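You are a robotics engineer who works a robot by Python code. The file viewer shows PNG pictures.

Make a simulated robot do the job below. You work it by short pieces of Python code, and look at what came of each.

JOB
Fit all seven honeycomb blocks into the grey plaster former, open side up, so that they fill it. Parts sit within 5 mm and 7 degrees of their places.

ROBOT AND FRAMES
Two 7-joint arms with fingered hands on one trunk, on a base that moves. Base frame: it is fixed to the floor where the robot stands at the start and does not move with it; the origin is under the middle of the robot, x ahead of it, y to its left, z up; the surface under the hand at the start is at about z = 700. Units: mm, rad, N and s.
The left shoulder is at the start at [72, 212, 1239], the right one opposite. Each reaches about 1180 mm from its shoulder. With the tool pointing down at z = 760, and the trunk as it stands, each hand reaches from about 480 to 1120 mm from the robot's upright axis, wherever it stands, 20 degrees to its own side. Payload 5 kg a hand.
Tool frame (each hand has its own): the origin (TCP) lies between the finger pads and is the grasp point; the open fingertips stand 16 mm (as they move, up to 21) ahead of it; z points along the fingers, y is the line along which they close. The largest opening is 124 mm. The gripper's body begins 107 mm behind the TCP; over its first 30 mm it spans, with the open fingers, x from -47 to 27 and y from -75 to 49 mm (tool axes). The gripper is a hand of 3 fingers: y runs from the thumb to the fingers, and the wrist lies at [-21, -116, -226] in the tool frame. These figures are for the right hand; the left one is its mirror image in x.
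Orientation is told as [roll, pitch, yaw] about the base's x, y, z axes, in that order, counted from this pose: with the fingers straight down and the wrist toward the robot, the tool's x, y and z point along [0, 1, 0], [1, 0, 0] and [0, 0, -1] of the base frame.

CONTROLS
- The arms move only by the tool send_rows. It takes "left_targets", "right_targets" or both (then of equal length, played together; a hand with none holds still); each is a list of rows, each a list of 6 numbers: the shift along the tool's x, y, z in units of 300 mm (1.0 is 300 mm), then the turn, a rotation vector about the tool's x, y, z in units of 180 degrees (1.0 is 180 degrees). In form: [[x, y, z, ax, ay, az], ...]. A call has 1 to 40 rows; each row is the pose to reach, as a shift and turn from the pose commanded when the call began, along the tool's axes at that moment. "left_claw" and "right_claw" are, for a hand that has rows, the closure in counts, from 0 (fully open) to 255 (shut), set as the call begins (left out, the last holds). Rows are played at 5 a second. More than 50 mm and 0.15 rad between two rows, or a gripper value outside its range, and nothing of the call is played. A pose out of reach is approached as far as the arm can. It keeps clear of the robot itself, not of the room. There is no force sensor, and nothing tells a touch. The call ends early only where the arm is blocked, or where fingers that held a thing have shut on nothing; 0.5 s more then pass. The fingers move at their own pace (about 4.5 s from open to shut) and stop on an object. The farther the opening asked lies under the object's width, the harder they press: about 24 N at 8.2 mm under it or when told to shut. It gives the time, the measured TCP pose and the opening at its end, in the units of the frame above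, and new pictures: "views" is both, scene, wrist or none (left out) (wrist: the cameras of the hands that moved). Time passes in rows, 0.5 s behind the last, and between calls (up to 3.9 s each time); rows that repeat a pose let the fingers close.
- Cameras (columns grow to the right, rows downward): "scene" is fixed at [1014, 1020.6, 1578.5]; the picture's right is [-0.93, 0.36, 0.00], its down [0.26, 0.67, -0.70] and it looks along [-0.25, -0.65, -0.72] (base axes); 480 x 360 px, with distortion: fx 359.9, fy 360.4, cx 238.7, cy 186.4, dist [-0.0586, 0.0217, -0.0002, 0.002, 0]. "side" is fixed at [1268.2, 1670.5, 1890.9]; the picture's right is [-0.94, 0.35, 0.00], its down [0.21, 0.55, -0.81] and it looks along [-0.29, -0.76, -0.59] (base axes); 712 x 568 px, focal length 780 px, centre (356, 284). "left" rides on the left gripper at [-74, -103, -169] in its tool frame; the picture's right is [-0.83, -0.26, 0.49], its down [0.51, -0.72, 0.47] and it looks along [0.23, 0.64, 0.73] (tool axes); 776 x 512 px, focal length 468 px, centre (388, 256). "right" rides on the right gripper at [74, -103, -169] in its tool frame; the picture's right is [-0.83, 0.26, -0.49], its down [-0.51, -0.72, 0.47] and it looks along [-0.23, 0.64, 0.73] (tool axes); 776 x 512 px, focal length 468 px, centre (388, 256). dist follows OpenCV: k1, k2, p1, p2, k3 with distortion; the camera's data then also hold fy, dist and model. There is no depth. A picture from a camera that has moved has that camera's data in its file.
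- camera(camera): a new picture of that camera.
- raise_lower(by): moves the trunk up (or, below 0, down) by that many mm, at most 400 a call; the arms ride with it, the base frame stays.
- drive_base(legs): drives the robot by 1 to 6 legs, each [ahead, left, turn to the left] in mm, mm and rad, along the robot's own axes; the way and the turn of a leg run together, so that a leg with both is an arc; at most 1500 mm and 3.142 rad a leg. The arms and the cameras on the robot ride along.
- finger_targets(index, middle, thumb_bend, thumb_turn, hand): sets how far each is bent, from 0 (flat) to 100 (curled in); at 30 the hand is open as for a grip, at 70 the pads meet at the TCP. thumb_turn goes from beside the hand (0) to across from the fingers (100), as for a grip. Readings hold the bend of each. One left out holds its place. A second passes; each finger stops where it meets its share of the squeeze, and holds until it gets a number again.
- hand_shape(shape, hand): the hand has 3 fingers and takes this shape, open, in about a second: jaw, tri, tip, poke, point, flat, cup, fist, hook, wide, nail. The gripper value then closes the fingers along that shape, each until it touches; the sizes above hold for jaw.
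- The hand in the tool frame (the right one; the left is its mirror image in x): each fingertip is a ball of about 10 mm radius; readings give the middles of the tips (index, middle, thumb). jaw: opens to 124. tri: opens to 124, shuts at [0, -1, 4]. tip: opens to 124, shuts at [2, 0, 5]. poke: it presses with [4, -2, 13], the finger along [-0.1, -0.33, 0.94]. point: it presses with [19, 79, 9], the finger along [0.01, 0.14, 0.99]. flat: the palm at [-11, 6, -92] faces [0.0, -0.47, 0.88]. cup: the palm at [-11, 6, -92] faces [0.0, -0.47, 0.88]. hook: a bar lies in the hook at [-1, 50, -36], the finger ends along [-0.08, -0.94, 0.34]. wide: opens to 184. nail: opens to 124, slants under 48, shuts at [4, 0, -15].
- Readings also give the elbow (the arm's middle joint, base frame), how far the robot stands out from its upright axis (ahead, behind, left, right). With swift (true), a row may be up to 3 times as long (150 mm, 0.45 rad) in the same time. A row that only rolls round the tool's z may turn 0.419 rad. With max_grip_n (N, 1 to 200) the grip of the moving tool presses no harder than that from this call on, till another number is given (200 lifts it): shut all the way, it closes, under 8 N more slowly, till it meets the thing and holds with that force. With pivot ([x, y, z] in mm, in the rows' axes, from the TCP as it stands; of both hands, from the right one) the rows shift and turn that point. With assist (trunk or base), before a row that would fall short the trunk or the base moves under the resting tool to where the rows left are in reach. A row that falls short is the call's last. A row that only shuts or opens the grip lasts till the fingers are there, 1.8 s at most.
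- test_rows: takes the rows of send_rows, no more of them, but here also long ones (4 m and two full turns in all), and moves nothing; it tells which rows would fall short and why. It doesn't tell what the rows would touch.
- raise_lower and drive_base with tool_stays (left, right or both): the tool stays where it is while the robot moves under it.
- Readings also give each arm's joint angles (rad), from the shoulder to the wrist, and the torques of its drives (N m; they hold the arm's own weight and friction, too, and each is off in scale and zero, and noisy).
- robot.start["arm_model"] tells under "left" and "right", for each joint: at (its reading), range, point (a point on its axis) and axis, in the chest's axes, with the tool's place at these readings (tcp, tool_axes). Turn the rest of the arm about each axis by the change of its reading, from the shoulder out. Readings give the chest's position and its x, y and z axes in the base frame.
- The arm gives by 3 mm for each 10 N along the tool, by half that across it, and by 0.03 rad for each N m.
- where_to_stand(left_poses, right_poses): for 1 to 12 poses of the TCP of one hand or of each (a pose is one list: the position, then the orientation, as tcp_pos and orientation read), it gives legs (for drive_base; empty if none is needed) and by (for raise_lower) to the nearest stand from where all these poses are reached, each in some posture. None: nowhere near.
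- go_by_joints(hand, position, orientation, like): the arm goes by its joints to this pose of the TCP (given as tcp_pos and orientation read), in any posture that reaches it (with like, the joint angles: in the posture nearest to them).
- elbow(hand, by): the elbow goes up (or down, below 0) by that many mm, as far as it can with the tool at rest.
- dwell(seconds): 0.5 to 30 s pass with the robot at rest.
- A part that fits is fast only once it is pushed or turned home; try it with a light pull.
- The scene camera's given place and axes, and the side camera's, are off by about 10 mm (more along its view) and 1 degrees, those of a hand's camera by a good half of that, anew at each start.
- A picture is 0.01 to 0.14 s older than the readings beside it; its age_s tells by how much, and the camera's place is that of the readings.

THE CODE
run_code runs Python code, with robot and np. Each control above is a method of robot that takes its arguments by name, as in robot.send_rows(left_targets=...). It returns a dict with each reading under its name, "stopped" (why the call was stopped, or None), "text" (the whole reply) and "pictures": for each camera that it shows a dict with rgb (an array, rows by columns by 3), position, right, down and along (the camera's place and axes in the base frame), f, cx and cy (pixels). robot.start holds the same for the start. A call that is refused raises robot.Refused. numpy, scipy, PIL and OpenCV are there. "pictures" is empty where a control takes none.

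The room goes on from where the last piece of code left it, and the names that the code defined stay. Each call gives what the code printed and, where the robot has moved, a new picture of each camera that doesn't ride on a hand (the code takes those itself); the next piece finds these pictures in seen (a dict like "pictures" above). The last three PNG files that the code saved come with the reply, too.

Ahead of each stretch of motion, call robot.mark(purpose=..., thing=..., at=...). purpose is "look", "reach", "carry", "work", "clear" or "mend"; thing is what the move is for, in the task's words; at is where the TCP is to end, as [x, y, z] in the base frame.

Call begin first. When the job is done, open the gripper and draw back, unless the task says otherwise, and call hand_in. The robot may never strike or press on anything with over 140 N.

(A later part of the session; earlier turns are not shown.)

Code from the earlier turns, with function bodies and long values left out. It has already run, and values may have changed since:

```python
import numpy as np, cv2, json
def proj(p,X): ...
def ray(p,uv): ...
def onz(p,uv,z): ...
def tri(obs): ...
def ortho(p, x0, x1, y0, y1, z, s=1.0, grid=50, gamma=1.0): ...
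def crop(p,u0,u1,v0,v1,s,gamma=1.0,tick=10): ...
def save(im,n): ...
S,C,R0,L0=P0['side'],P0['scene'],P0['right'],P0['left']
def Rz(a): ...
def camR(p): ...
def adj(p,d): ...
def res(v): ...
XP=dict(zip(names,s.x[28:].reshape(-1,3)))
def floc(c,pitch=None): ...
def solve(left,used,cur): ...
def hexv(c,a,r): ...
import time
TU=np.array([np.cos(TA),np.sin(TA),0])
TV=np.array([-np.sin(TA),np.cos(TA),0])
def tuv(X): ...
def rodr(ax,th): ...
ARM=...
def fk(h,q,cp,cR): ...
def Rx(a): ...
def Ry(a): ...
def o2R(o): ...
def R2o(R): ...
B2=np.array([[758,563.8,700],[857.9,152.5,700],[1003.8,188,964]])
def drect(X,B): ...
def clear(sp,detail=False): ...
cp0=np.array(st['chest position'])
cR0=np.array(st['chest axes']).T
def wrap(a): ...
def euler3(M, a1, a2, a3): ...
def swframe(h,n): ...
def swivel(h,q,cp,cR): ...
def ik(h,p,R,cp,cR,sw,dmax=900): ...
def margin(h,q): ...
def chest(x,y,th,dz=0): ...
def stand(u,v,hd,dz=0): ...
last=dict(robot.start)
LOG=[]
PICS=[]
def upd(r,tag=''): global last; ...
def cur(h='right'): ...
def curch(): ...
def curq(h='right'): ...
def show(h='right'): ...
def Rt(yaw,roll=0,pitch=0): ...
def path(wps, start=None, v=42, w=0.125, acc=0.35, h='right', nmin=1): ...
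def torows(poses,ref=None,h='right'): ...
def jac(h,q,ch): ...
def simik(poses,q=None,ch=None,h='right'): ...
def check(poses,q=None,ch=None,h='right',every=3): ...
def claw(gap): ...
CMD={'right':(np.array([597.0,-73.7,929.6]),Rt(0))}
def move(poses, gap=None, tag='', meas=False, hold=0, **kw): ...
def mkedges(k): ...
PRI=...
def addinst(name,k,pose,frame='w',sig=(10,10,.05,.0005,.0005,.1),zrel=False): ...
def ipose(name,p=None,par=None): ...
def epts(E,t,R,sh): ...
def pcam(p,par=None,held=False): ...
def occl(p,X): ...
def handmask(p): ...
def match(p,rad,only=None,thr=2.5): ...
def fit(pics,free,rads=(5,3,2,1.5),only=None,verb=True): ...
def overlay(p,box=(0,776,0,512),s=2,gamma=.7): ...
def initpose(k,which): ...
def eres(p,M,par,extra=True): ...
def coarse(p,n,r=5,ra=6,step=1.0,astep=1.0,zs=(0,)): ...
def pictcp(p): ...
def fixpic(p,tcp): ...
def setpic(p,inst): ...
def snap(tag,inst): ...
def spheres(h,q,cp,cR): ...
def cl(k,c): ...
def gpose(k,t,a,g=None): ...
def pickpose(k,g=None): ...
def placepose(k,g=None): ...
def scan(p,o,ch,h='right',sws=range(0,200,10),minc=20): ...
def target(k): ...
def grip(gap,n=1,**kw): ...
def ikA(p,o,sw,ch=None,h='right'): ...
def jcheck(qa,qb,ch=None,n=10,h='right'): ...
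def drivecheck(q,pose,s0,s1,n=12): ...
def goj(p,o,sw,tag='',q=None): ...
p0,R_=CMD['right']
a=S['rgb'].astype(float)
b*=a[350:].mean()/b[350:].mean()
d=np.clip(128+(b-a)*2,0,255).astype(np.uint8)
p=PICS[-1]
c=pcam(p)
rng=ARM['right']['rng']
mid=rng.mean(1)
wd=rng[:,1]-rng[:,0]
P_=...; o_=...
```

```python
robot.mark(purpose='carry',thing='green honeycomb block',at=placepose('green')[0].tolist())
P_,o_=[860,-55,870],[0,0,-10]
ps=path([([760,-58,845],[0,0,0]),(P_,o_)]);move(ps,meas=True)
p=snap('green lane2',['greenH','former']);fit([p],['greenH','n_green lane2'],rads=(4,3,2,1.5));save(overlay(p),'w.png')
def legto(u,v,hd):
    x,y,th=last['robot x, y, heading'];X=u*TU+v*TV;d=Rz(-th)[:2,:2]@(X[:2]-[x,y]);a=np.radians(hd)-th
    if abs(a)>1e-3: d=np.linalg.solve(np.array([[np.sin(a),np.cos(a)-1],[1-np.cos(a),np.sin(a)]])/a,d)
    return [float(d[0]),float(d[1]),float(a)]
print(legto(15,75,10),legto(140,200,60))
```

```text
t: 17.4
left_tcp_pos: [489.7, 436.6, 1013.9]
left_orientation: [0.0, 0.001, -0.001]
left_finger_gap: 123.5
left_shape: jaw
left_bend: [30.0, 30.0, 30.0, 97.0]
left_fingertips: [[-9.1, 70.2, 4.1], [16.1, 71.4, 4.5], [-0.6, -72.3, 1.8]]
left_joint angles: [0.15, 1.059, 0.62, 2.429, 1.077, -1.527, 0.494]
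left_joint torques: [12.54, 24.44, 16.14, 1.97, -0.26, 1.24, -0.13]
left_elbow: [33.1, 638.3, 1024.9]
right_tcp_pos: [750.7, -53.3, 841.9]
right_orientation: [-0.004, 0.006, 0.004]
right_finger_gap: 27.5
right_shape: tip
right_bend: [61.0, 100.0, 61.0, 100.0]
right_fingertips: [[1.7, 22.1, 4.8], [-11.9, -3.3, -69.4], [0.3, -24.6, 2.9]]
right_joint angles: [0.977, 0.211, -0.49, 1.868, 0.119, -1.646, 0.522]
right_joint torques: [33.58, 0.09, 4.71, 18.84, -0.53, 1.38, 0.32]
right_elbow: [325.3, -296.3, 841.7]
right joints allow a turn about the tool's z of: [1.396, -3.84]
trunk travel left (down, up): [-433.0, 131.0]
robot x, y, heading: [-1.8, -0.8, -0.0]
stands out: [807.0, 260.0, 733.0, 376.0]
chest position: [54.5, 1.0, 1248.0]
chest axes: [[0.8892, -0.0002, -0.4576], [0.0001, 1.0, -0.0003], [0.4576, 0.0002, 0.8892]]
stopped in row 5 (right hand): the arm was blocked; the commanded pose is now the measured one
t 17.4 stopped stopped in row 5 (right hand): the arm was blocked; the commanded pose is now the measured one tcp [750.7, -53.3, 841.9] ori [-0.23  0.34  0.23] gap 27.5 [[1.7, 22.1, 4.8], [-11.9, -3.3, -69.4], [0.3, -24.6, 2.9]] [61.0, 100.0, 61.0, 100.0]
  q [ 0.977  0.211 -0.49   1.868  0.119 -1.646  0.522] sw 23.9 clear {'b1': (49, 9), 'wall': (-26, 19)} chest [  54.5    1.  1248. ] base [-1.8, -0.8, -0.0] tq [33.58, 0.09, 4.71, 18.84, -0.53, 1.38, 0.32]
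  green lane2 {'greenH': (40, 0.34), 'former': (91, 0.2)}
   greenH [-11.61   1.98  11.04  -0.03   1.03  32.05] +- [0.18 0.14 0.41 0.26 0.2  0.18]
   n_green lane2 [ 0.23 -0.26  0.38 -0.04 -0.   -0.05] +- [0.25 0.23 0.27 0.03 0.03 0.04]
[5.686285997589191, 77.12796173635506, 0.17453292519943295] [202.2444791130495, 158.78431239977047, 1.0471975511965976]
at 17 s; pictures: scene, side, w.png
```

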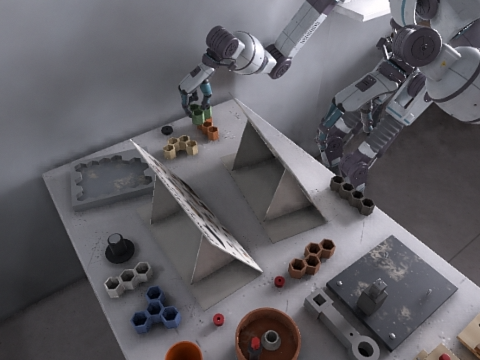

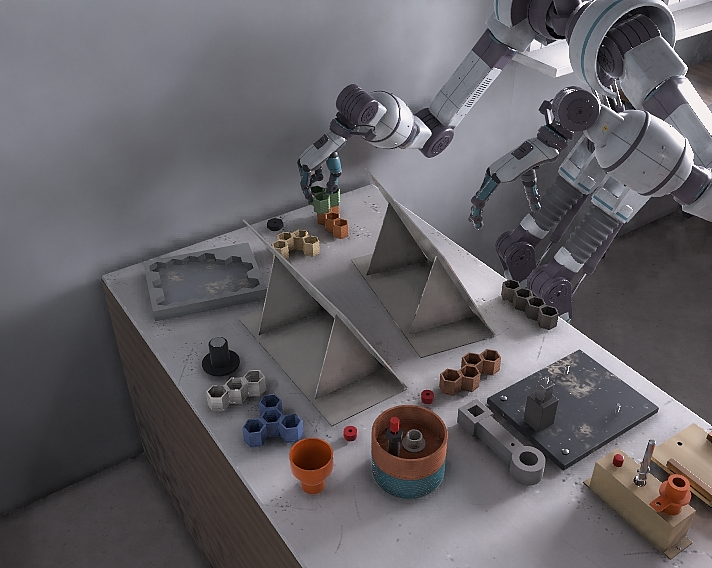

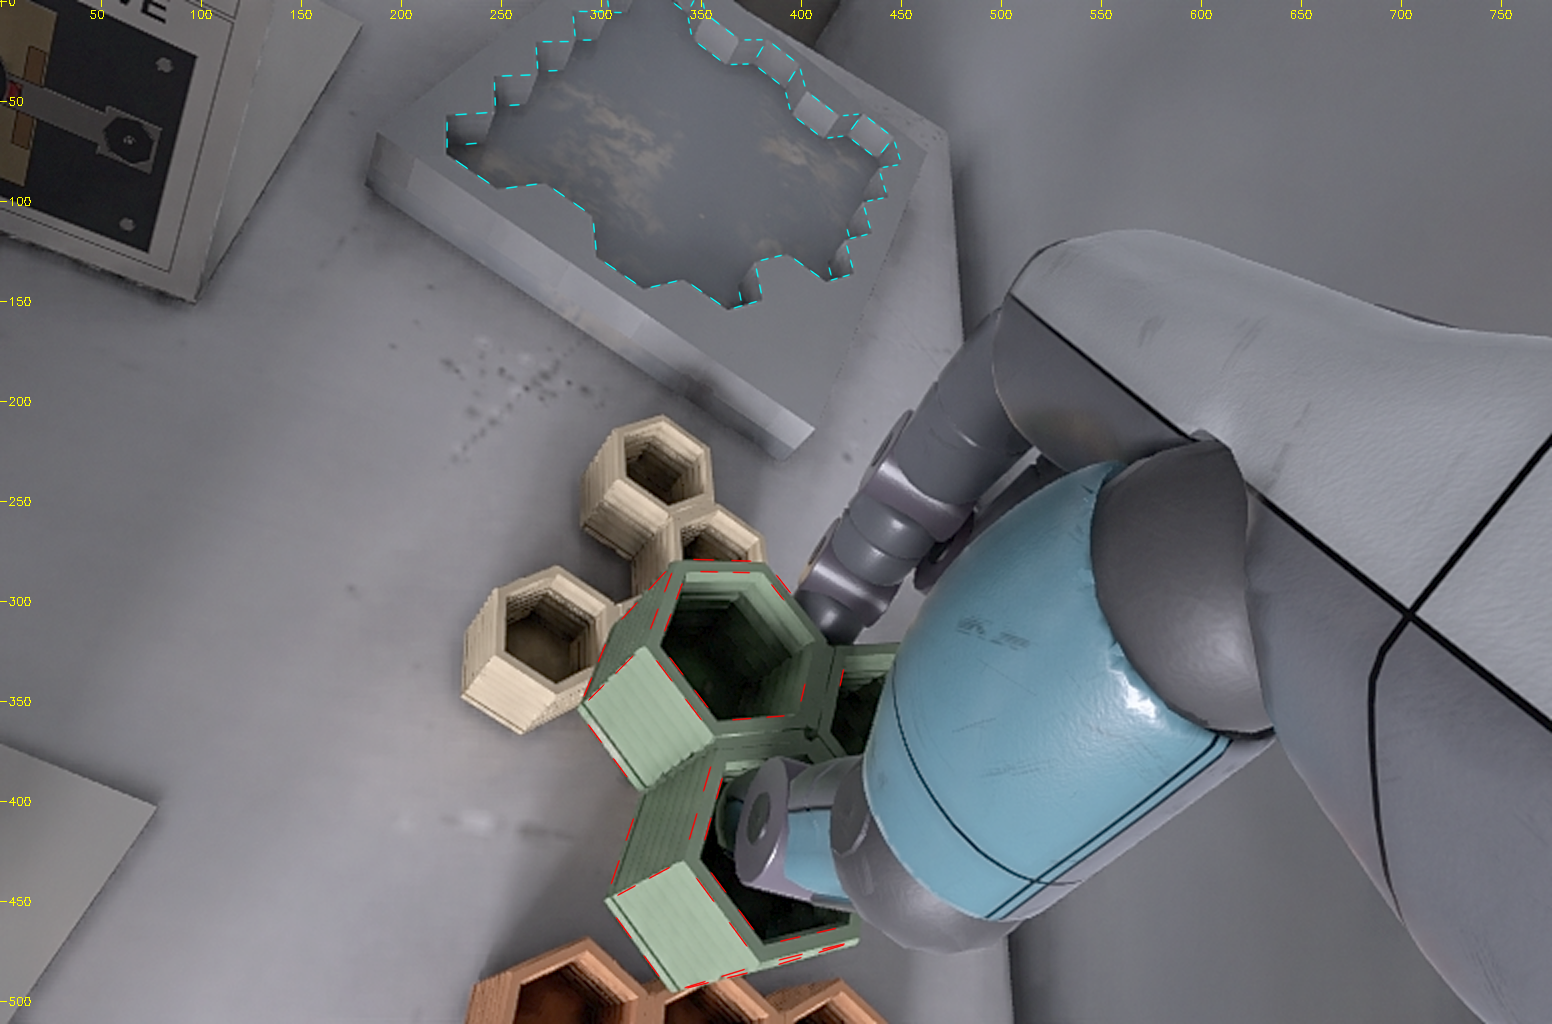

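```python
def costs(q,ch):
    z=(q-mid)/(wd/2);J=jac('right',q,ch)[2];m=np.minimum(q-rng[:,0],rng[:,1]-q)
    return dict(sq=((q-mid)**2).sum(),n1=((q-mid)**2/wd).sum(),n2=(z**2).sum(),n4=(z**4).sum(),n4w=(z**4*wd).sum(),n6=(z**6).sum(),bar=(1/(1-z*z)).sum(),log=-np.log(1-z*z).sum(),manip=-np.linalg.det(J@J.T),home=((q-ARM['left']['at'])**2).sum(),minm=-np.delete(m,3).min(),minz=np.abs(np.delete(z,3)).max())
for t,l in [('start',robot.start)]+LOG:
    ch=(cp0,cR0);q=np.array(l['right_joint angles']);p,R,_,_=fk('right',q,*ch);o=np.degrees(R2o(R));T={}
    for sw in np.arange(-10,100,1.):
        qq=ikA(p,o,sw,ch)
        if qq is not None: T[sw]=costs(qq,ch)
    print(l['t'],p.round(0),'sw %.1f'%np.degrees(swivel('right',q,*ch)),'el',l['right_elbow'],{k:int(min(T,key=lambda s:T[s][k])) for k in costs(q,ch)},q)
```

```text
0.0 [597. -74. 930.] sw 13.1 el [263.4, -249.5, 802.8] {'sq': 21, 'n1': 40, 'n2': 53, 'n4': 80, 'n4w': 77, 'n6': 88, 'bar': 85, 'log': 76, 'manip': 11, 'home': 29, 'minm': 99, 'minz': 97} [ 0.819  0.112 -0.375  2.323 -0.01  -2.002  0.386]
0.9 [597. -73. 930.] sw 13.1 el [263.4, -249.5, 802.8] {'sq': 21, 'n1': 40, 'n2': 53, 'n4': 80, 'n4w': 77, 'n6': 88, 'bar': 85, 'log': 76, 'manip': 11, 'home': 29, 'minm': 99, 'minz': 97} [ 0.819  0.112 -0.375  2.323 -0.01  -2.002  0.387]
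2.4 [549. -53. 793.] sw 18.8 el [147.8, -323.1, 781.0] {'sq': 18, 'n1': 32, 'n2': 44, 'n4': 63, 'n4w': 57, 'n6': 75, 'bar': 67, 'log': 54, 'manip': 77, 'home': 22, 'minm': 95, 'minz': 90} [ 0.571  0.271 -0.511  2.297 -0.012 -1.665  0.499]
3.3 [550. -53. 793.] sw 8.7 el [116.7, -259.5, 764.7] {'sq': 18, 'n1': 32, 'n2': 44, 'n4': 63, 'n4w': 57, 'n6': 75, 'bar': 67, 'log': 54, 'manip': 77, 'home': 22, 'minm': 95, 'minz': 89} [ 0.503  0.131 -0.41   2.295 -0.082 -1.658  0.333]
4.7 [552. -52. 736.] sw 15.4 el [107.8, -311.3, 770.7] {'sq': 18, 'n1': 31, 'n2': 42, 'n4': 53, 'n4w': 46, 'n6': 67, 'bar': 53, 'log': 46, 'manip': 75, 'home': 20, 'minm': 92, 'minz': 85} [ 0.482  0.241 -0.478  2.213 -0.045 -1.513  0.426]
6.4 [551. -53. 735.] sw 15.5 el [105.4, -309.9, 769.4] {'sq': 18, 'n1': 31, 'n2': 42, 'n4': 53, 'n4w': 46, 'n6': 66, 'bar': 53, 'log': 46, 'manip': 75, 'home': 20, 'minm': 92, 'minz': 85} [ 0.48   0.243 -0.478  2.213 -0.045 -1.511  0.428]
7.3 [558. -50. 806.] sw 14.7 el [151.3, -290.7, 773.5] {'sq': 20, 'n1': 34, 'n2': 46, 'n4': 66, 'n4w': 61, 'n6': 77, 'bar': 69, 'log': 57, 'manip': 77, 'home': 23, 'minm': 95, 'minz': 90} [ 0.576  0.202 -0.463  2.292 -0.017 -1.691  0.396]
8.5 [560. -52. 744.] sw 15.4 el [117.4, -308.7, 770.9] {'sq': 19, 'n1': 32, 'n2': 43, 'n4': 55, 'n4w': 49, 'n6': 68, 'bar': 55, 'log': 48, 'manip': 75, 'home': 21, 'minm': 92, 'minz': 85} [ 0.503  0.234 -0.471  2.208 -0.031 -1.529  0.421]
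10.2 [559. -51. 733.] sw 15.3 el [111.5, -307.2, 772.9] {'sq': 18, 'n1': 31, 'n2': 42, 'n4': 53, 'n4w': 47, 'n6': 66, 'bar': 53, 'log': 46, 'manip': 74, 'home': 20, 'minm': 91, 'minz': 84} [ 0.49   0.236 -0.473  2.194 -0.035 -1.501  0.424]
11.9 [559. -52. 733.] sw 15.4 el [110.4, -309.8, 770.1] {'sq': 18, 'n1': 31, 'n2': 42, 'n4': 53, 'n4w': 47, 'n6': 66, 'bar': 53, 'log': 46, 'manip': 75, 'home': 20, 'minm': 91, 'minz': 84} [ 0.49   0.237 -0.473  2.194 -0.037 -1.501  0.424]
13.0 [572. -51. 812.] sw 17.2 el [172.8, -303.1, 780.0] {'sq': 21, 'n1': 35, 'n2': 47, 'n4': 67, 'n4w': 62, 'n6': 77, 'bar': 69, 'log': 58, 'manip': 77, 'home': 24, 'minm': 95, 'minz': 89} [ 0.62   0.227 -0.471  2.269  0.021 -1.693  0.428]
14.8 [673. -29. 826.] sw 24.2 el [279.9, -304.0, 816.9] {'sq': 19, 'n1': 35, 'n2': 48, 'n4': 71, 'n4w': 66, 'n6': 80, 'bar': 71, 'log': 61, 'manip': 16, 'home': 24, 'minm': 95, 'minz': 89} [ 0.869  0.237 -0.548  2.03   0.113 -1.686  0.555]
16.0 [672. -30. 825.] sw 10.7 el [245.8, -228.1, 793.3] {'sq': 19, 'n1': 35, 'n2': 48, 'n4': 71, 'n4w': 66, 'n6': 80, 'bar': 71, 'log': 61, 'manip': 15, 'home': 24, 'minm': 95, 'minz': 89} [ 0.778  0.066 -0.398  2.032 -0.026 -1.695  0.346]
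17.4 [752. -55. 844.] sw 23.9 el [325.3, -296.3, 841.7] {'sq': 20, 'n1': 35, 'n2': 48, 'n4': 72, 'n4w': 67, 'n6': 80, 'bar': 70, 'log': 61, 'manip': 16, 'home': 25, 'minm': 95, 'minz': 88} [ 0.977  0.211 -0.49   1.868  0.119 -1.646  0.522]
at 17 s; pictures: none, as the robot has not moved
```

```python
robot.mark(purpose='mend',thing='green honeycomb block',at=[751,22,842])
r=upd(robot.elbow(hand='right',by=-10));show()
for dy in (0,40,75,90): print(dy,clear(spheres('right',curq(),*chest(-2,dy-1,0)),True))
def drive(leg,**kw):
    r=robot.drive_base(legs=[leg],**kw);upd(r,'drive');CMD['right']=cur()
    if r['stopped']: print(r['text'])
    show();x,y,th=last['robot x, y, heading'];print('  stand',tuv(np.array([x,y,0])),np.degrees(th),'elbow',tuv(np.array(last['right_elbow'])),last['stands out']);return r
drive([0,72,0])
```

```text
t 18.1 stopped None tcp [750.5, -54.4, 842.2] ori [-0.11  0.34  0.23] gap 27.5 [[1.7, 22.1, 4.8], [-11.9, -3.3, -69.4], [0.3, -24.6, 2.9]] [61.0, 100.0, 61.0, 100.0]
  q [ 0.956  0.171 -0.449  1.869  0.086 -1.651  0.475] sw 20.6 clear {'b1': (50, 9), 'wall': (-7, 19)} chest [  54.3    1.2 1247.9] base [-1.9, -0.7, -0.0] tq [34.06, 0.07, 3.33, 18.41, -0.57, 1.12, 0.27]
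0 {'b1': (52, 9), 'wall': (-9, 19)}
40 {'b1': (40, 9), 'wall': (30, 19)}
75 {'b1': (35, 7), 'wall': (64, 19)}
90 {'b1': (25, 7), 'wall': (79, 19)}
t 19.8 stopped None tcp [751.8, 17.7, 841.4] ori [-0.23  0.34  0.23] gap 28.1 [[1.7, 22.1, 4.8], [-11.9, -3.3, -69.4], [2.4, -24.3, 4.1]] [61.0, 100.0, 60.0, 100.0]
  q [ 0.956  0.171 -0.452  1.869  0.084 -1.651  0.475] sw 20.7 clear {'b1': (36, 10), 'wall': (63, 19)} chest [  54.5   72.4 1247.8] base [-1.8, 75.9, 0.003] tq [34.34, -0.36, 3.74, 19.21, -0.59, 1.12, 0.3]
  stand [16. 74.  0.] 0.17188733853924698 elbow [ 264. -277.  833.] [807.0, 260.0, 733.0, 356.0]
at 20 s; pictures: scene, side
```

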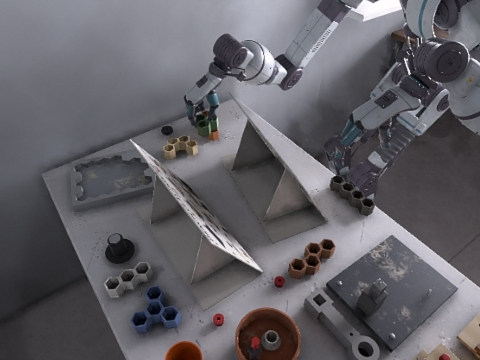

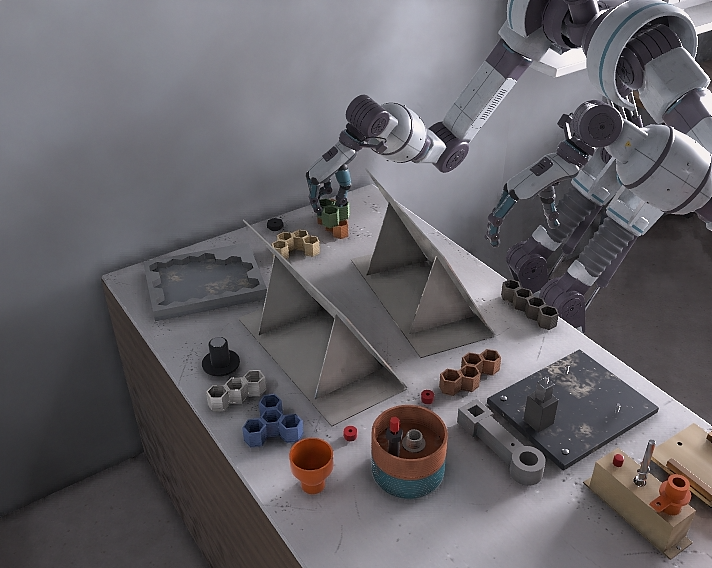

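```python
p0,R_=cur();o0=np.degrees(R2o(R_))
for s1 in [(30,230,20)]:
    for f in np.linspace(0,1,6):
        s_=np.array([16,70,0])*(1-f)+np.array(s1)*f;ch=stand(*s_);T={sw:costs(q,ch) for sw in range(-10,120,2) for q in [ikA(p0,o0,sw,ch)] if q is not None}
        print(s_,scan(p0,o0,ch,sws=range(-10,100,5),minc=10),{k:min(T,key=lambda s:T[s][k]) for k in ('sq','n1','n2','home')})
    drivecheck(curq(),(p0,R_),(16,70,0),s1,5)
```

```text
[16. 70.  0.] |########+.............| 35b1#10     {'sq': 20, 'n1': 36, 'n2': 48, 'home': 24}
[ 18.8 102.    4. ] |#########-............| 35b1#10     {'sq': 26, 'n1': 40, 'n2': 52, 'home': 28}
[ 21.6 134.    8. ] |#########+............| 35b1#10     {'sq': 32, 'n1': 46, 'n2': 56, 'home': 32}
[ 24.4 166.   12. ] |##########+...........| 35b1#10     {'sq': 40, 'n1': 52, 'n2': 60, 'home': 36}
[ 27.2 198.   16. ] |###########+..........| 35b1#10     {'sq': 48, 'n1': 60, 'n2': 66, 'home': 42}
[ 30. 230.  20.] |#############-........| 35b1#10     {'sq': 58, 'n1': 70, 'n2': 76, 'home': 48}
   [16. 70.  0.] [ 0.95  0.17 -0.45  1.87  0.08 -1.65  0.48] sw 21 {'b1': (35, 10), 'wall': (62, 19)} L {}
   [ 19. 102.   4.] [ 0.91  0.26 -0.35  1.92  0.13 -1.65  0.46] sw 23 {'b1': (35, 10), 'wall': (70, 19)} L {}
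   [ 22. 134.   8.] [ 0.85  0.35 -0.24  1.96  0.19 -1.64  0.45] sw 25 {'b1': (35, 10), 'wall': (78, 19)} L {}
   [ 24. 166.  12.] [ 0.78  0.44 -0.12  1.99  0.25 -1.62  0.43] sw 27 {'b1': (35, 10), 'wall': (87, 19)} L {}
   [ 27. 198.  16.] [ 0.7   0.51  0.01  2.01  0.31 -1.6   0.42] sw 30 {'b1': (35, 10)} L {}
   [ 30. 230.  20.] [ 0.6   0.58  0.16  2.02  0.38 -1.57  0.4 ] sw 33 {'b1': (35, 10)} L {}
at 20 s; pictures: none, as the robot has not moved
```

```python
robot.mark(purpose='carry',thing='green honeycomb block',at=placepose('green')[0].tolist())
leg=legto(30,225,12);print(leg)
drive(leg,tool_stays='right')
```

```text
[-5.353048730854293, 151.59533585482737, 0.20643951023931956]
t 23.8 stopped None tcp [751.8, 12.4, 841.8] ori [-0.34  0.46  0.06] gap 27.1 [[1.7, 22.1, 4.8], [-11.9, -3.3, -69.4], [2.4, -24.3, 4.1]] [61.0, 100.0, 60.0, 100.0]
  q [ 0.761  0.49  -0.045  1.965  0.319 -1.592  0.38 ] sw 29.1 clear {'b1': (38, 10)} chest [  32.5  230.3 1248.5] base [-21.0, 216.9, 0.204] tq [28.64, 12.46, 4.75, 17.16, -0.5, 1.2, 0.23]
  stand [ 30. 216.   0.] 11.688339020668794 elbow [ 244. -227.  842.] [772.0, 260.0, 733.0, 520.0]
at 24 s; pictures: scene, side
```

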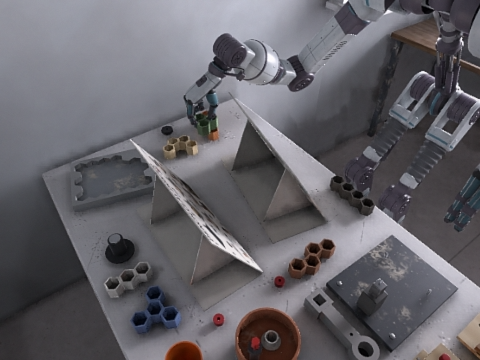

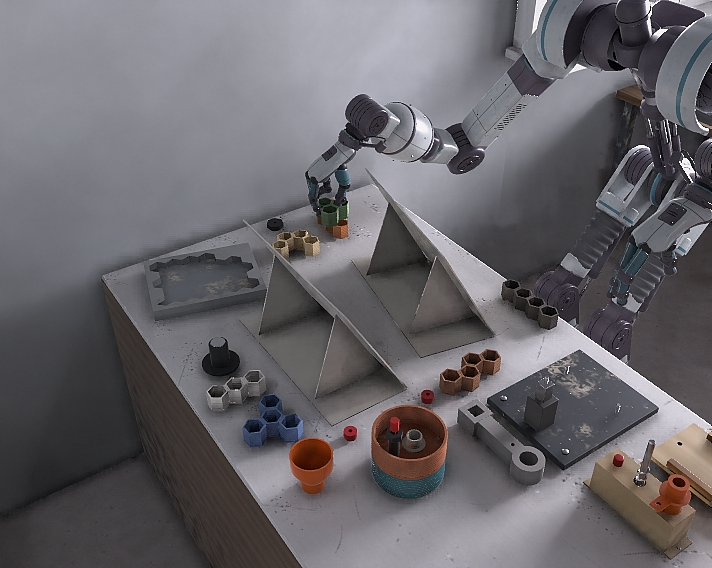

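```python
P_,o_=[870,-10,885],[0,0,-10]
ps=path([(P_,o_)]);qe=check(ps,every=1)
for p_,R_ in ps: print(p_.round(0),scan(p_,np.degrees(R2o(R_)),curch(),sws=range(0,100,5),minc=10))
qd=drivecheck(qe,ps[-1],(30,218,12),(140,200,60),8)
```

```text
0 [766.  10. 847.] q [ 0.79  0.49 -0.05  1.93  0.31 -1.59  0.38] sw 29 {'b1': (38, 9)} 
   1 [794.   4. 857.] q [ 0.85  0.48 -0.06  1.86  0.29 -1.59  0.4 ] sw 28 {'b1': (51, 9)} 
   2 [828.  -2. 870.] q [ 0.93  0.47 -0.07  1.78  0.26 -1.59  0.41] sw 27 {'b1': (72, 13)} 
   3 [856.  -7. 880.] q [ 0.99  0.46 -0.08  1.7   0.24 -1.59  0.42] sw 26 {'b1': (62, 13)} 
   4 [870. -10. 885.] q [ 1.02  0.46 -0.09  1.66  0.22 -1.58  0.43] sw 25 {'b1': (59, 13)} 
[766.  10. 847.] |##########-.........| 38b1#9       
[794.   4. 857.] |##########+.........| 51b1#9       
[828.  -2. 870.] |+#########+.........| 79wall#19    
[856.  -7. 880.] |++########+.........| 80wall#19    
[870. -10. 885.] |++########+-........| 78b1#13      
   [ 30. 218.  12.] [ 1.02  0.46 -0.08  1.67  0.23 -1.58  0.43] sw 25 {'b1': (59, 13)} L {}
   [ 44. 216.  18.] [ 0.89  0.55  0.05  1.77  0.26 -1.61  0.45] sw 28 {'b1': (60, 13)} L {}
   [ 58. 214.  24.] [ 0.75  0.61  0.21  1.86  0.3  -1.63  0.47] sw 30 {'b1': (62, 13)} L {}
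   [ 71. 211.  30.] [ 0.59  0.64  0.4   1.93  0.33 -1.64  0.48] sw 31 {'b1': (62, 13)} L {}
   [ 85. 209.  36.] [ 0.43  0.64  0.6   2.    0.36 -1.65  0.47] sw 32 {'b1': (60, 13)} L {}
   [ 99. 207.  42.] [ 0.29  0.6   0.8   2.05  0.38 -1.66  0.44] sw 32 {'b1': (55, 13)} L {}
   [112. 204.  48.] [ 0.18  0.53  0.99  2.1   0.41 -1.67  0.4 ] sw 32 {'b1': (50, 13)} L {}
   [126. 202.  54.] [ 0.09  0.46  1.16  2.13  0.43 -1.67  0.36] sw 31 {'b1': (44, 13)} L {}
   [140. 200.  60.] [ 0.02  0.38  1.33  2.15  0.47 -1.66  0.32] sw 32 {'b1': (39, 13)} L {}
at 24 s; pictures: none, as the robot has not moved
```

```python
P_,o_=[870,-3,885],[0,0,-10]
ps=path([(P_,o_)]);qe=check(ps,every=9)
move(ps,meas=True);print(tuv(np.array(last['right_elbow'])))
p=snap('green lane3',['greenH','former']);PRI['n_green lane3']=(np.zeros(6),np.array([3,3,3,.005,.005,.005]));fit([p],['n_green lane3'],rads=(6,4,3,2,1.5));save(overlay(p),'w.png')
```

```text
0 [766.  11. 847.] q [ 0.79  0.49 -0.05  1.93  0.31 -1.59  0.38] sw 29 {'b1': (38, 9)} 
   4 [870.  -3. 885.] q [ 1.03  0.45 -0.1   1.67  0.22 -1.59  0.43] sw 25 {'b1': (53, 13)} 
t 25.2 stopped None tcp [869.8, -0.7, 885.1] ori [-0.17  0.29 -9.85] gap 27.1 [[1.7, 22.1, 4.8], [-11.9, -3.3, -69.4], [2.4, -24.3, 4.1]] [61.0, 100.0, 60.0, 100.0]
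  q [ 1.033  0.447 -0.098  1.663  0.216 -1.593  0.429] sw 25.1 clear {'b1': (53, 13)} chest [  32.5  230.1 1248.5] base [-21.1, 216.9, 0.204] tq [37.28, 12.42, 4.46, 18.85, -0.52, 1.34, 0.23]
[ 351. -206.  892.]
  green lane3 {'greenH': (34, 0.48), 'former': (110, 0.08)}
   n_green lane3 [-0.2  -2.38  0.32 -0.04 -0.04 -0.18] +- [0.69 0.55 0.45 0.07 0.08 0.05]
at 25 s; pictures: scene, side, w.png
```

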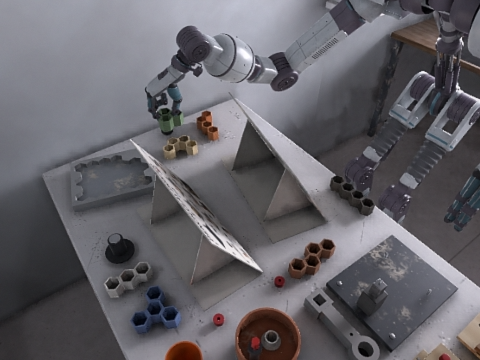

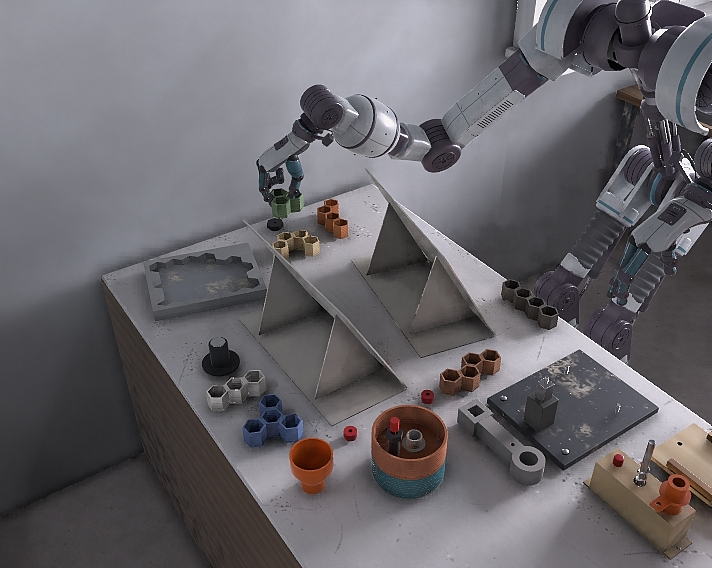

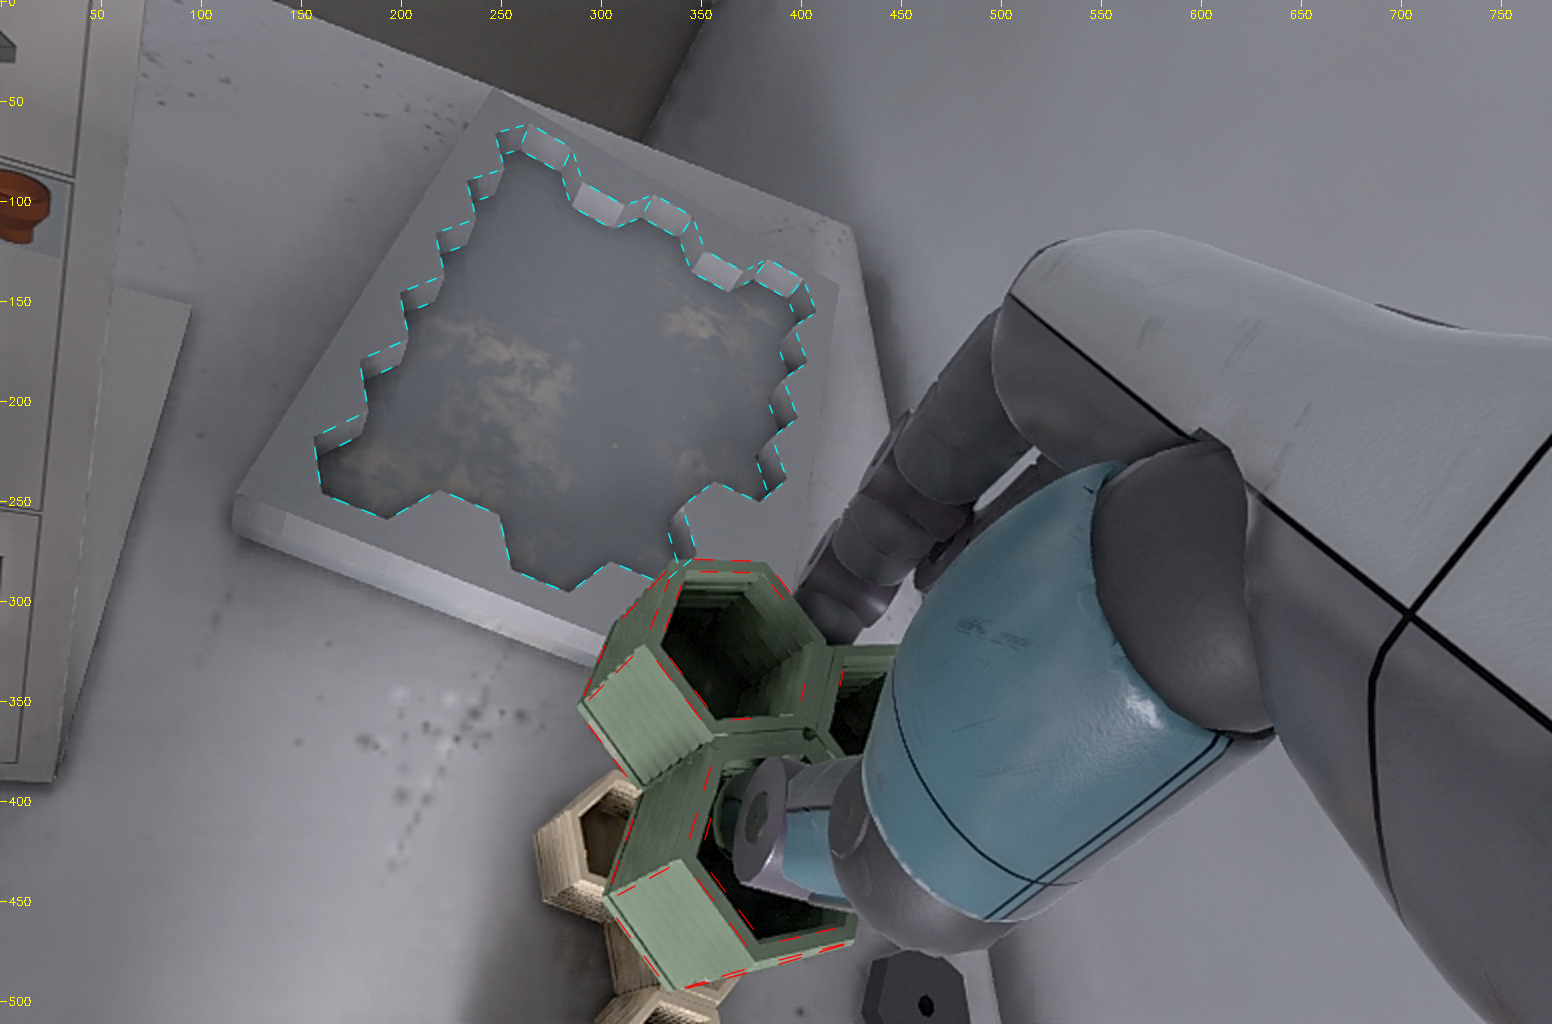

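```python
pa,pb=PICS[-2],PICS[-1]
print(tri([(pcam(pa),(97,150)),(pcam(pb),(26,391))]),tri([(pcam(pa),(181,12)),(pcam(pb),(95,152))]))
for q in(pa,pb): print(proj(pcam(q),B2[1]+np.linspace(0,1,6)[:,None]*(B2[2]-B2[1])).round(0).tolist())
ims=[]
for q in(pa,pb):
    im=crop(q,0,260,0,420,2.5,.7,20);uv=(proj(pcam(q),B2[1]+np.array([0,.8])[:,None]*(B2[2]-B2[1]))+.5)*2.5;cv2.line(im,tuple(uv[0].astype(int).tolist()),tuple(uv[1].astype(int).tolist()),(255,0,0),1);ims.append(im)
save(np.hstack(ims),'c1.png')
def sim(wps,start,q,ch,name='',verb=True):
    ps=path(wps,start=start);o=simik(ps,q,ch);m={}
    for i,(qq,e) in enumerate(o):
        for k,(d,j) in clear(spheres('right',qq,*ch),True).items():
            if d<60 and d<m.get(k,(99,))[0]: m[k]=(d,j,f'r{i}')
    Q=np.array([x[0] for x in o]);sw=[np.degrees(swivel('right',qq,*ch)) for qq in Q]
    mg=np.minimum(Q-rng[:,0],rng[:,1]-Q).min(0)
    if verb: print(f'{name:14}n={len(ps)} sw {min(sw):.0f}..{max(sw):.0f}->{sw[-1]:.0f} j2 {Q[:,1].min():.2f}..{Q[:,1].max():.2f} j4min {Q[:,3].min():.2f} marg j{mg.argmin()+1}:{mg.min():.2f} dq {np.abs(np.diff(np.vstack([q,Q]),axis=0)).max():.2f}',m,Q[-1].round(2),'ERR' if max(x[1] for x in o)>1e-3 else '')
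    return ps[-1],Q[-1]
up=lambda P,h:(P[0]+[0,0,h],P[1])
def lanejob(s_,sw0):
    ch=stand(*s_);st_=cur();q=ikA(st_[0],np.degrees(R2o(st_[1])),sw0,ch);print('==',s_,sw0)
    g=placepose('green');st_,q=sim([up(g,45),g],st_,q,ch,'green place')
    a=pickpose('orange');st_,q=sim([up(g,50),([880,-70,830],[0,0,-55]),up(a,55),a],st_,q,ch,'orange pick')
    g=placepose('orange');st_,q=sim([up(a,60),([880,-60,840],[0,0,-45]),up(g,60),g],st_,q,ch,'orange place')
    a=pickpose('cream');st_,q=sim([up(g,55),up(a,65),a],st_,q,ch,'cream pick')
    g=placepose('cream');st_,q=sim([up(a,60),([940,-30,840],[0,0,-20]),up(g,70),g],st_,q,ch,'cream place')
    return st_,q
for s_,sw0 in[((140,200,60),50),((140,200,60),60),((140,230,60),60),((140,240,65),70)]: lanejob(s_,sw0)
```

```text
(array([856.067, 157.867, 707.742]), [array([0.1, 0. ]), array([-0.1,  0. ])]) (array([1046.644,  205.689,  702.028]), [array([-0.2, -0.1]), array([0.2, 0. ])])
[[105.0, 160.0], [128.0, 80.0], [153.0, -10.0], [182.0, -114.0], [216.0, -236.0], [256.0, -380.0]]
[[38.0, 394.0], [48.0, 317.0], [60.0, 226.0], [75.0, 115.0], [93.0, -23.0], [116.0, -198.0]]
== (140, 200, 60) 50
green place   n=9 sw 48..50->49 j2 0.49..0.76 j4min 1.48 marg j4:0.39 dq 0.11 {'b2': (58, 9, 'r6')} [ 0.04  0.73  0.92  1.48  0.3  -1.32  0.9 ] 
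orange pick   n=14 sw 44..49->45 j2 0.09..0.76 j4min 1.50 marg j6:0.06 dq 0.11 {'b2': (58, 9, 'r0'), 'b1': (32, 13, 'r6'), 'wall': (40, 5, 'r11')} [-0.17  0.09  1.19  2.16 -0.01 -1.82  1.38] 
orange place  n=16 sw 44..55->55 j2 0.10..0.84 j4min 1.39 marg j6:0.06 dq 0.12 {'b1': (37, 0, 'r0'), 'wall': (40, 5, 'r0'), 'b2': (45, 9, 'r14')} [ 0.    0.81  0.87  1.39  0.59 -1.08  0.48] 
cream pick    n=13 sw 54..64->64 j2 0.49..0.84 j4min 1.41 marg j1:0.72 dq 0.15 {'b2': (45, 9, 'r0'), 'wall': (7, 14, 'r10')} [-0.39  0.49  1.15  1.7   1.42 -1.15 -0.84] 
cream place   n=21 sw 43..64->44 j2 0.49..0.69 j4min 1.67 marg j6:0.16 dq 0.15 {'wall': (7, 14, 'r1'), 'b1': (9, 15, 'r18'), 'b2': (9, 9, 'r19')} [ 0.12  0.64  0.83  1.67  0.06 -1.75  1.39] 
== (140, 200, 60) 60
green place   n=9 sw 58..61->61 j2 0.54..0.84 j4min 1.48 marg j4:0.39 dq 0.11 {'wall': (42, 19, 'r0'), 'b2': (58, 9, 'r6')} [-0.1   0.81  0.86  1.48  0.4  -1.27  1.04] 
orange pick   n=14 sw 55..60->55 j2 0.15..0.84 j4min 1.50 marg j6:0.09 dq 0.11 {'b2': (58, 9, 'r0'), 'b1': (36, 0, 'r13'), 'wall': (40, 5, 'r11')} [-0.32  0.15  1.1   2.16  0.11 -1.81  1.55] 
orange place  n=16 sw 55..67->67 j2 0.16..0.92 j4min 1.39 marg j6:0.08 dq 0.12 {'b1': (37, 0, 'r0'), 'wall': (40, 5, 'r0'), 'b2': (45, 9, 'r14')} [-0.14  0.9   0.82  1.39  0.68 -0.99  0.61] 
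cream pick    n=13 sw 66..73->73 j2 0.53..0.92 j4min 1.41 marg j1:0.60 dq 0.17 {'b2': (45, 9, 'r0'), 'wall': (-5, 14, 'r10')} [-0.5   0.53  1.1   1.7   1.52 -1.03 -0.83] 
cream place   n=21 sw 54..73->55 j2 0.54..0.78 j4min 1.67 marg j6:0.19 dq 0.17 {'wall': (-5, 14, 'r1'), 'b1': (25, 15, 'r19'), 'b2': (9, 9, 'r19')} [-0.01  0.74  0.78  1.67  0.21 -1.73  1.54] 
== (140, 230, 60) 60
green place   n=9 sw 58..61->61 j2 0.53..0.84 j4min 1.43 marg j4:0.44 dq 0.11 {'b2': (58, 9, 'r6')} [-0.12  0.81  0.9   1.43  0.42 -1.24  0.99] 
orange pick   n=14 sw 55..60->55 j2 0.15..0.84 j4min 1.46 marg j6:0.13 dq 0.11 {'b2': (58, 9, 'r0'), 'b1': (36, 0, 'r13'), 'wall': (40, 5, 'r11')} [-0.32  0.15  1.15  2.11  0.13 -1.77  1.51] 
orange place  n=16 sw 55..66->66 j2 0.16..0.92 j4min 1.34 marg j6:0.13 dq 0.12 {'b1': (37, 0, 'r0'), 'wall': (40, 5, 'r0'), 'b2': (45, 9, 'r14')} [-0.15  0.9   0.86  1.34  0.72 -0.97  0.54] 
cream pick    n=13 sw 65..71->71 j2 0.53..0.92 j4min 1.36 marg j1:0.61 dq 0.17 {'b2': (45, 9, 'r0'), 'wall': (10, 14, 'r10')} [-0.48  0.53  1.14  1.63  1.54 -1.08 -0.9 ] 
cream place   n=21 sw 54..71->55 j2 0.53..0.77 j4min 1.63 marg j6:0.23 dq 0.17 {'wall': (10, 14, 'r1'), 'b1': (12, 15, 'r19'), 'b2': (9, 9, 'r19')} [-0.04  0.74  0.83  1.63  0.22 -1.69  1.5 ] 
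== (140, 240, 65) 70
green place   n=9 sw 67..70->69 j2 0.47..0.81 j4min 1.41 marg j4:0.47 dq 0.11 {'b2': (58, 9, 'r6')} [-0.33  0.8   1.    1.41  0.52 -1.16  1.04] 
orange pick   n=14 sw 65..69->65 j2 0.13..0.81 j4min 1.43 marg j6:0.22 dq 0.12 {'b2': (58, 9, 'r0'), 'b1': (36, 0, 'r13'), 'wall': (40, 5, 'r11')} [-0.46  0.13  1.18  2.07  0.24 -1.69  1.61] 
orange place  n=16 sw 65..75->75 j2 0.13..0.89 j4min 1.31 marg j6:0.22 dq 0.13 {'b1': (37, 0, 'r0'), 'wall': (40, 5, 'r0'), 'b2': (45, 9, 'r14')} [-0.37  0.88  0.96  1.31  0.82 -0.88  0.56] 
cream pick    n=13 sw 74..77->77 j2 0.48..0.89 j4min 1.33 marg j1:0.49 dq 0.18 {'b2': (45, 9, 'r0'), 'wall': (15, 14, 'r10')} [-0.59  0.48  1.18  1.58  1.64 -1.03 -0.96] 
cream place   n=21 sw 63..79->64 j2 0.47..0.76 j4min 1.61 marg j6:0.29 dq 0.19 {'wall': (15, 14, 'r1'), 'b1': (12, 15, 'r20'), 'b2': (9, 9, 'r19')} [-0.24  0.74  0.94  1.62  0.33 -1.63  1.57]
at 25 s; pictures: c1.png
```

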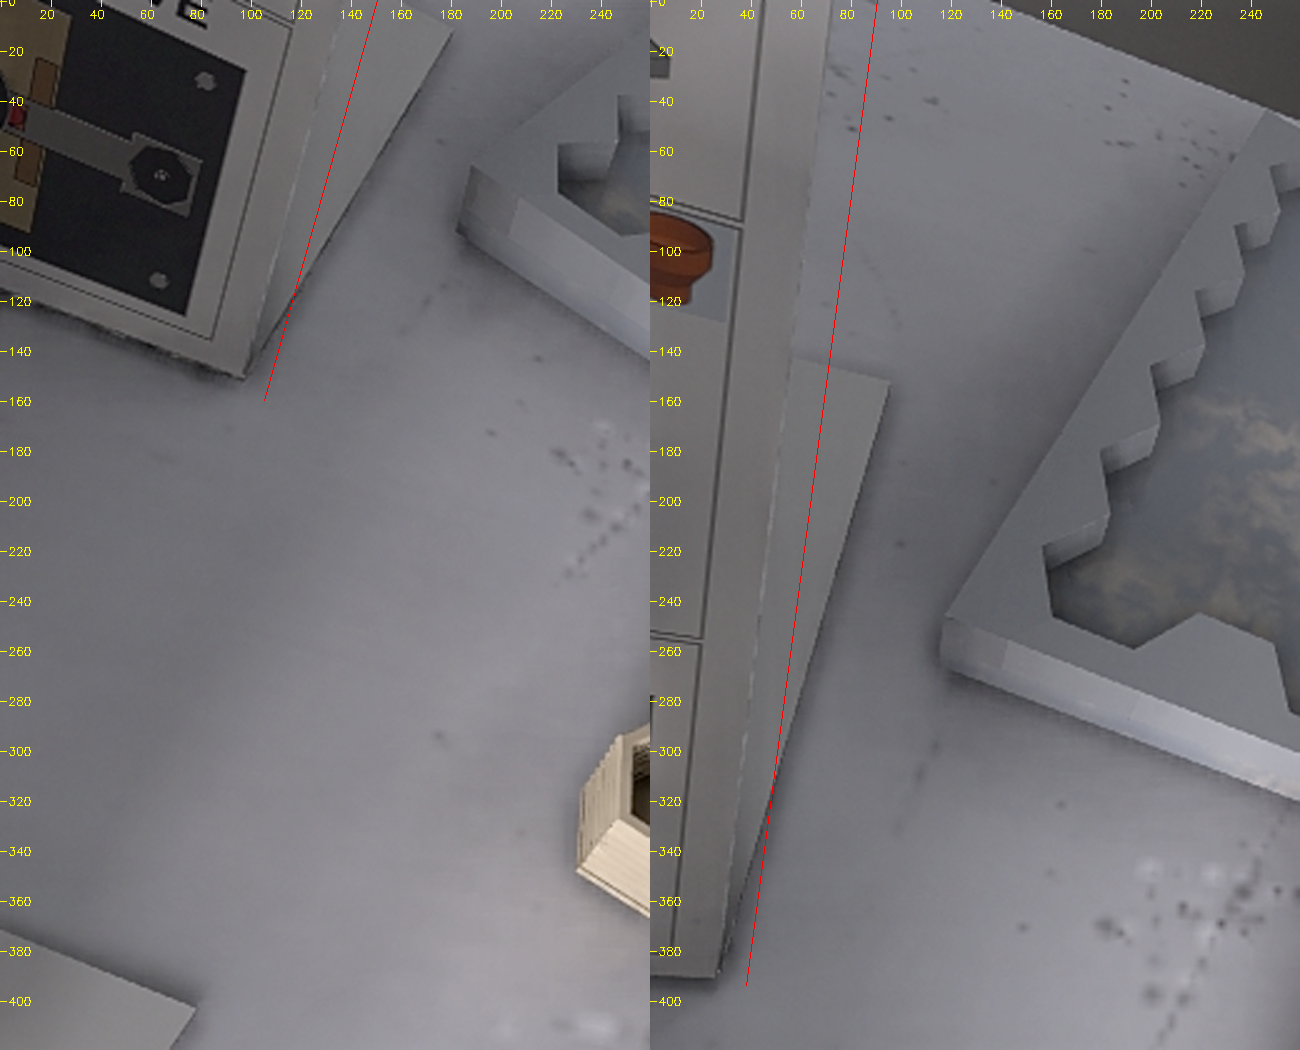

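```python
B1=np.array([[497,477,707],[513,57,707],[665.1,63,966]]);B2=np.array([[754.5,565.5,707],[856,158,707],[1002,194,966]])
def simm(wps,start,q,ch):
    ps=path(wps,start=start,v=60,w=.2,acc=2);o=simik(ps,q,ch);Q=np.array([x[0] for x in o])
    cl_=min(clear(spheres('right',qq,*ch)[11:])[0] for qq in Q);mg=np.minimum(Q-rng[:,0],rng[:,1]-Q).min()
    return ps[-1],Q[-1],(cl_ if max(x[1] for x in o)<1e-3 else -99,Q[:,1].min(),mg,Q[:,3].min())
def lanescore(s_,sw0):
    ch=stand(*s_);st_=cur();q=ikA(st_[0],np.degrees(R2o(st_[1])),sw0,ch);M=[]
    g=placepose('green');a=pickpose('orange');g2=placepose('orange');a2=pickpose('cream');g3=placepose('cream')
    for w in ([up(g,45),g],[up(g,50),([880,-70,830],[0,0,-55]),up(a,55),a],[up(a,60),([880,-60,840],[0,0,-45]),up(g2,60),g2],[up(g2,55),up(a2,65),a2],[up(a2,60),([940,-30,840],[0,0,-20]),up(g3,70),g3]):
        st_,q,m=simm(w,st_,q,ch);M.append(m)
    return np.array(M)
t0=time.time();out=[]
for u in (60,130):
  for hd in (30,40,50):
    for v in (220,280,340):
      for sw0 in (45,60,75,90):
        M=lanescore((u,v,hd),sw0);out.append(((u,v,hd),sw0,M.min(0),M[:,0]))
        if time.time()-t0>100: break
print(time.time()-t0)
for o in sorted(out,key=lambda o:-o[2][0])[:25]: print(o[0],o[1],o[2].round(2),o[3].round(0))
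```

```text
9.95861268043518
(60, 340, 50) 75 [58.24  0.97  0.09  0.75] [101.  58.  88.  62.  64.]
(130, 340, 50) 75 [30.74  0.5   0.34  1.08] [80. 68. 81. 31. 31.]
(60, 340, 50) 90 [30.16  0.78  0.    0.75] [85. 80. 79. 30. 30.]
(130, 340, 50) 90 [25.68  0.63  0.2   1.08] [77. 79. 78. 26. 26.]
(130, 340, 40) 60 [24.28  0.56  0.21  1.06] [53. 53. 65. 25. 24.]
(130, 340, 40) 75 [22.77  0.68  0.27  1.06] [68. 76. 72. 23. 23.]
(60, 280, 50) 60 [16.44  0.53  0.16  0.92] [58. 58. 70. 17. 16.]
(60, 340, 40) 75 [15.97  1.18  0.    0.7 ] [76. 70. 97. 16. 16.]
(60, 340, 40) 90 [15.97  1.02  0.    0.7 ] [62. 50. 50. 16. 16.]
(60, 340, 50) 60 [13.86  0.54  0.25  0.75] [35. 46. 52. 39. 14.]
(130, 280, 50) 60 [12.78  0.36  0.16  1.21] [67. 49. 62. 17. 13.]
(60, 340, 30) 90 [11.02  1.2   0.    0.57] [48. 30. 30. 11. 11.]
(130, 340, 40) 90 [10.31  0.88  0.1   1.06] [49. 48. 47. 11. 10.]
(60, 280, 50) 75 [7.1  0.99 0.   0.92] [47. 67. 96.  9.  7.]
(130, 220, 50) 45 [6.88 0.21 0.04 1.32] [59. 30. 40.  7.  7.]
(60, 340, 40) 60 [4.51 0.72 0.21 0.7 ] [27. 46. 32. 27.  5.]
(130, 280, 50) 75 [4.35 0.51 0.25 1.21] [41. 48. 41.  5.  4.]
(60, 280, 40) 60 [2.24 0.69 0.11 0.87] [49. 59. 50.  3.  2.]
(60, 280, 50) 90 [1.69 0.82 0.09 0.92] [29. 20. 19.  2.  2.]
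(130, 340, 30) 75 [-0.94  1.25  0.19  0.99] [ 41.  75. 100.  -1.  -1.]
(60, 220, 50) 45 [-1.    0.35  0.03  1.05] [51. 34. 45.  9. -1.]
(130, 340, 30) 90 [-1.32  1.11  0.02  0.99] [28. 23. 22. -1. -1.]
(130, 280, 40) 60 [-1.66  0.55  0.12  1.18] [51. 57. 45. -1. -2.]
(130, 340, 30) 60 [-1.75  0.7   0.16  0.99] [39. 51. 53. 15. -2.]
(130, 280, 50) 90 [-2.49  0.66  0.16  1.21] [19. 21. 18. -2. -2.]
at 25 s; pictures: none, as the robot has not moved
```

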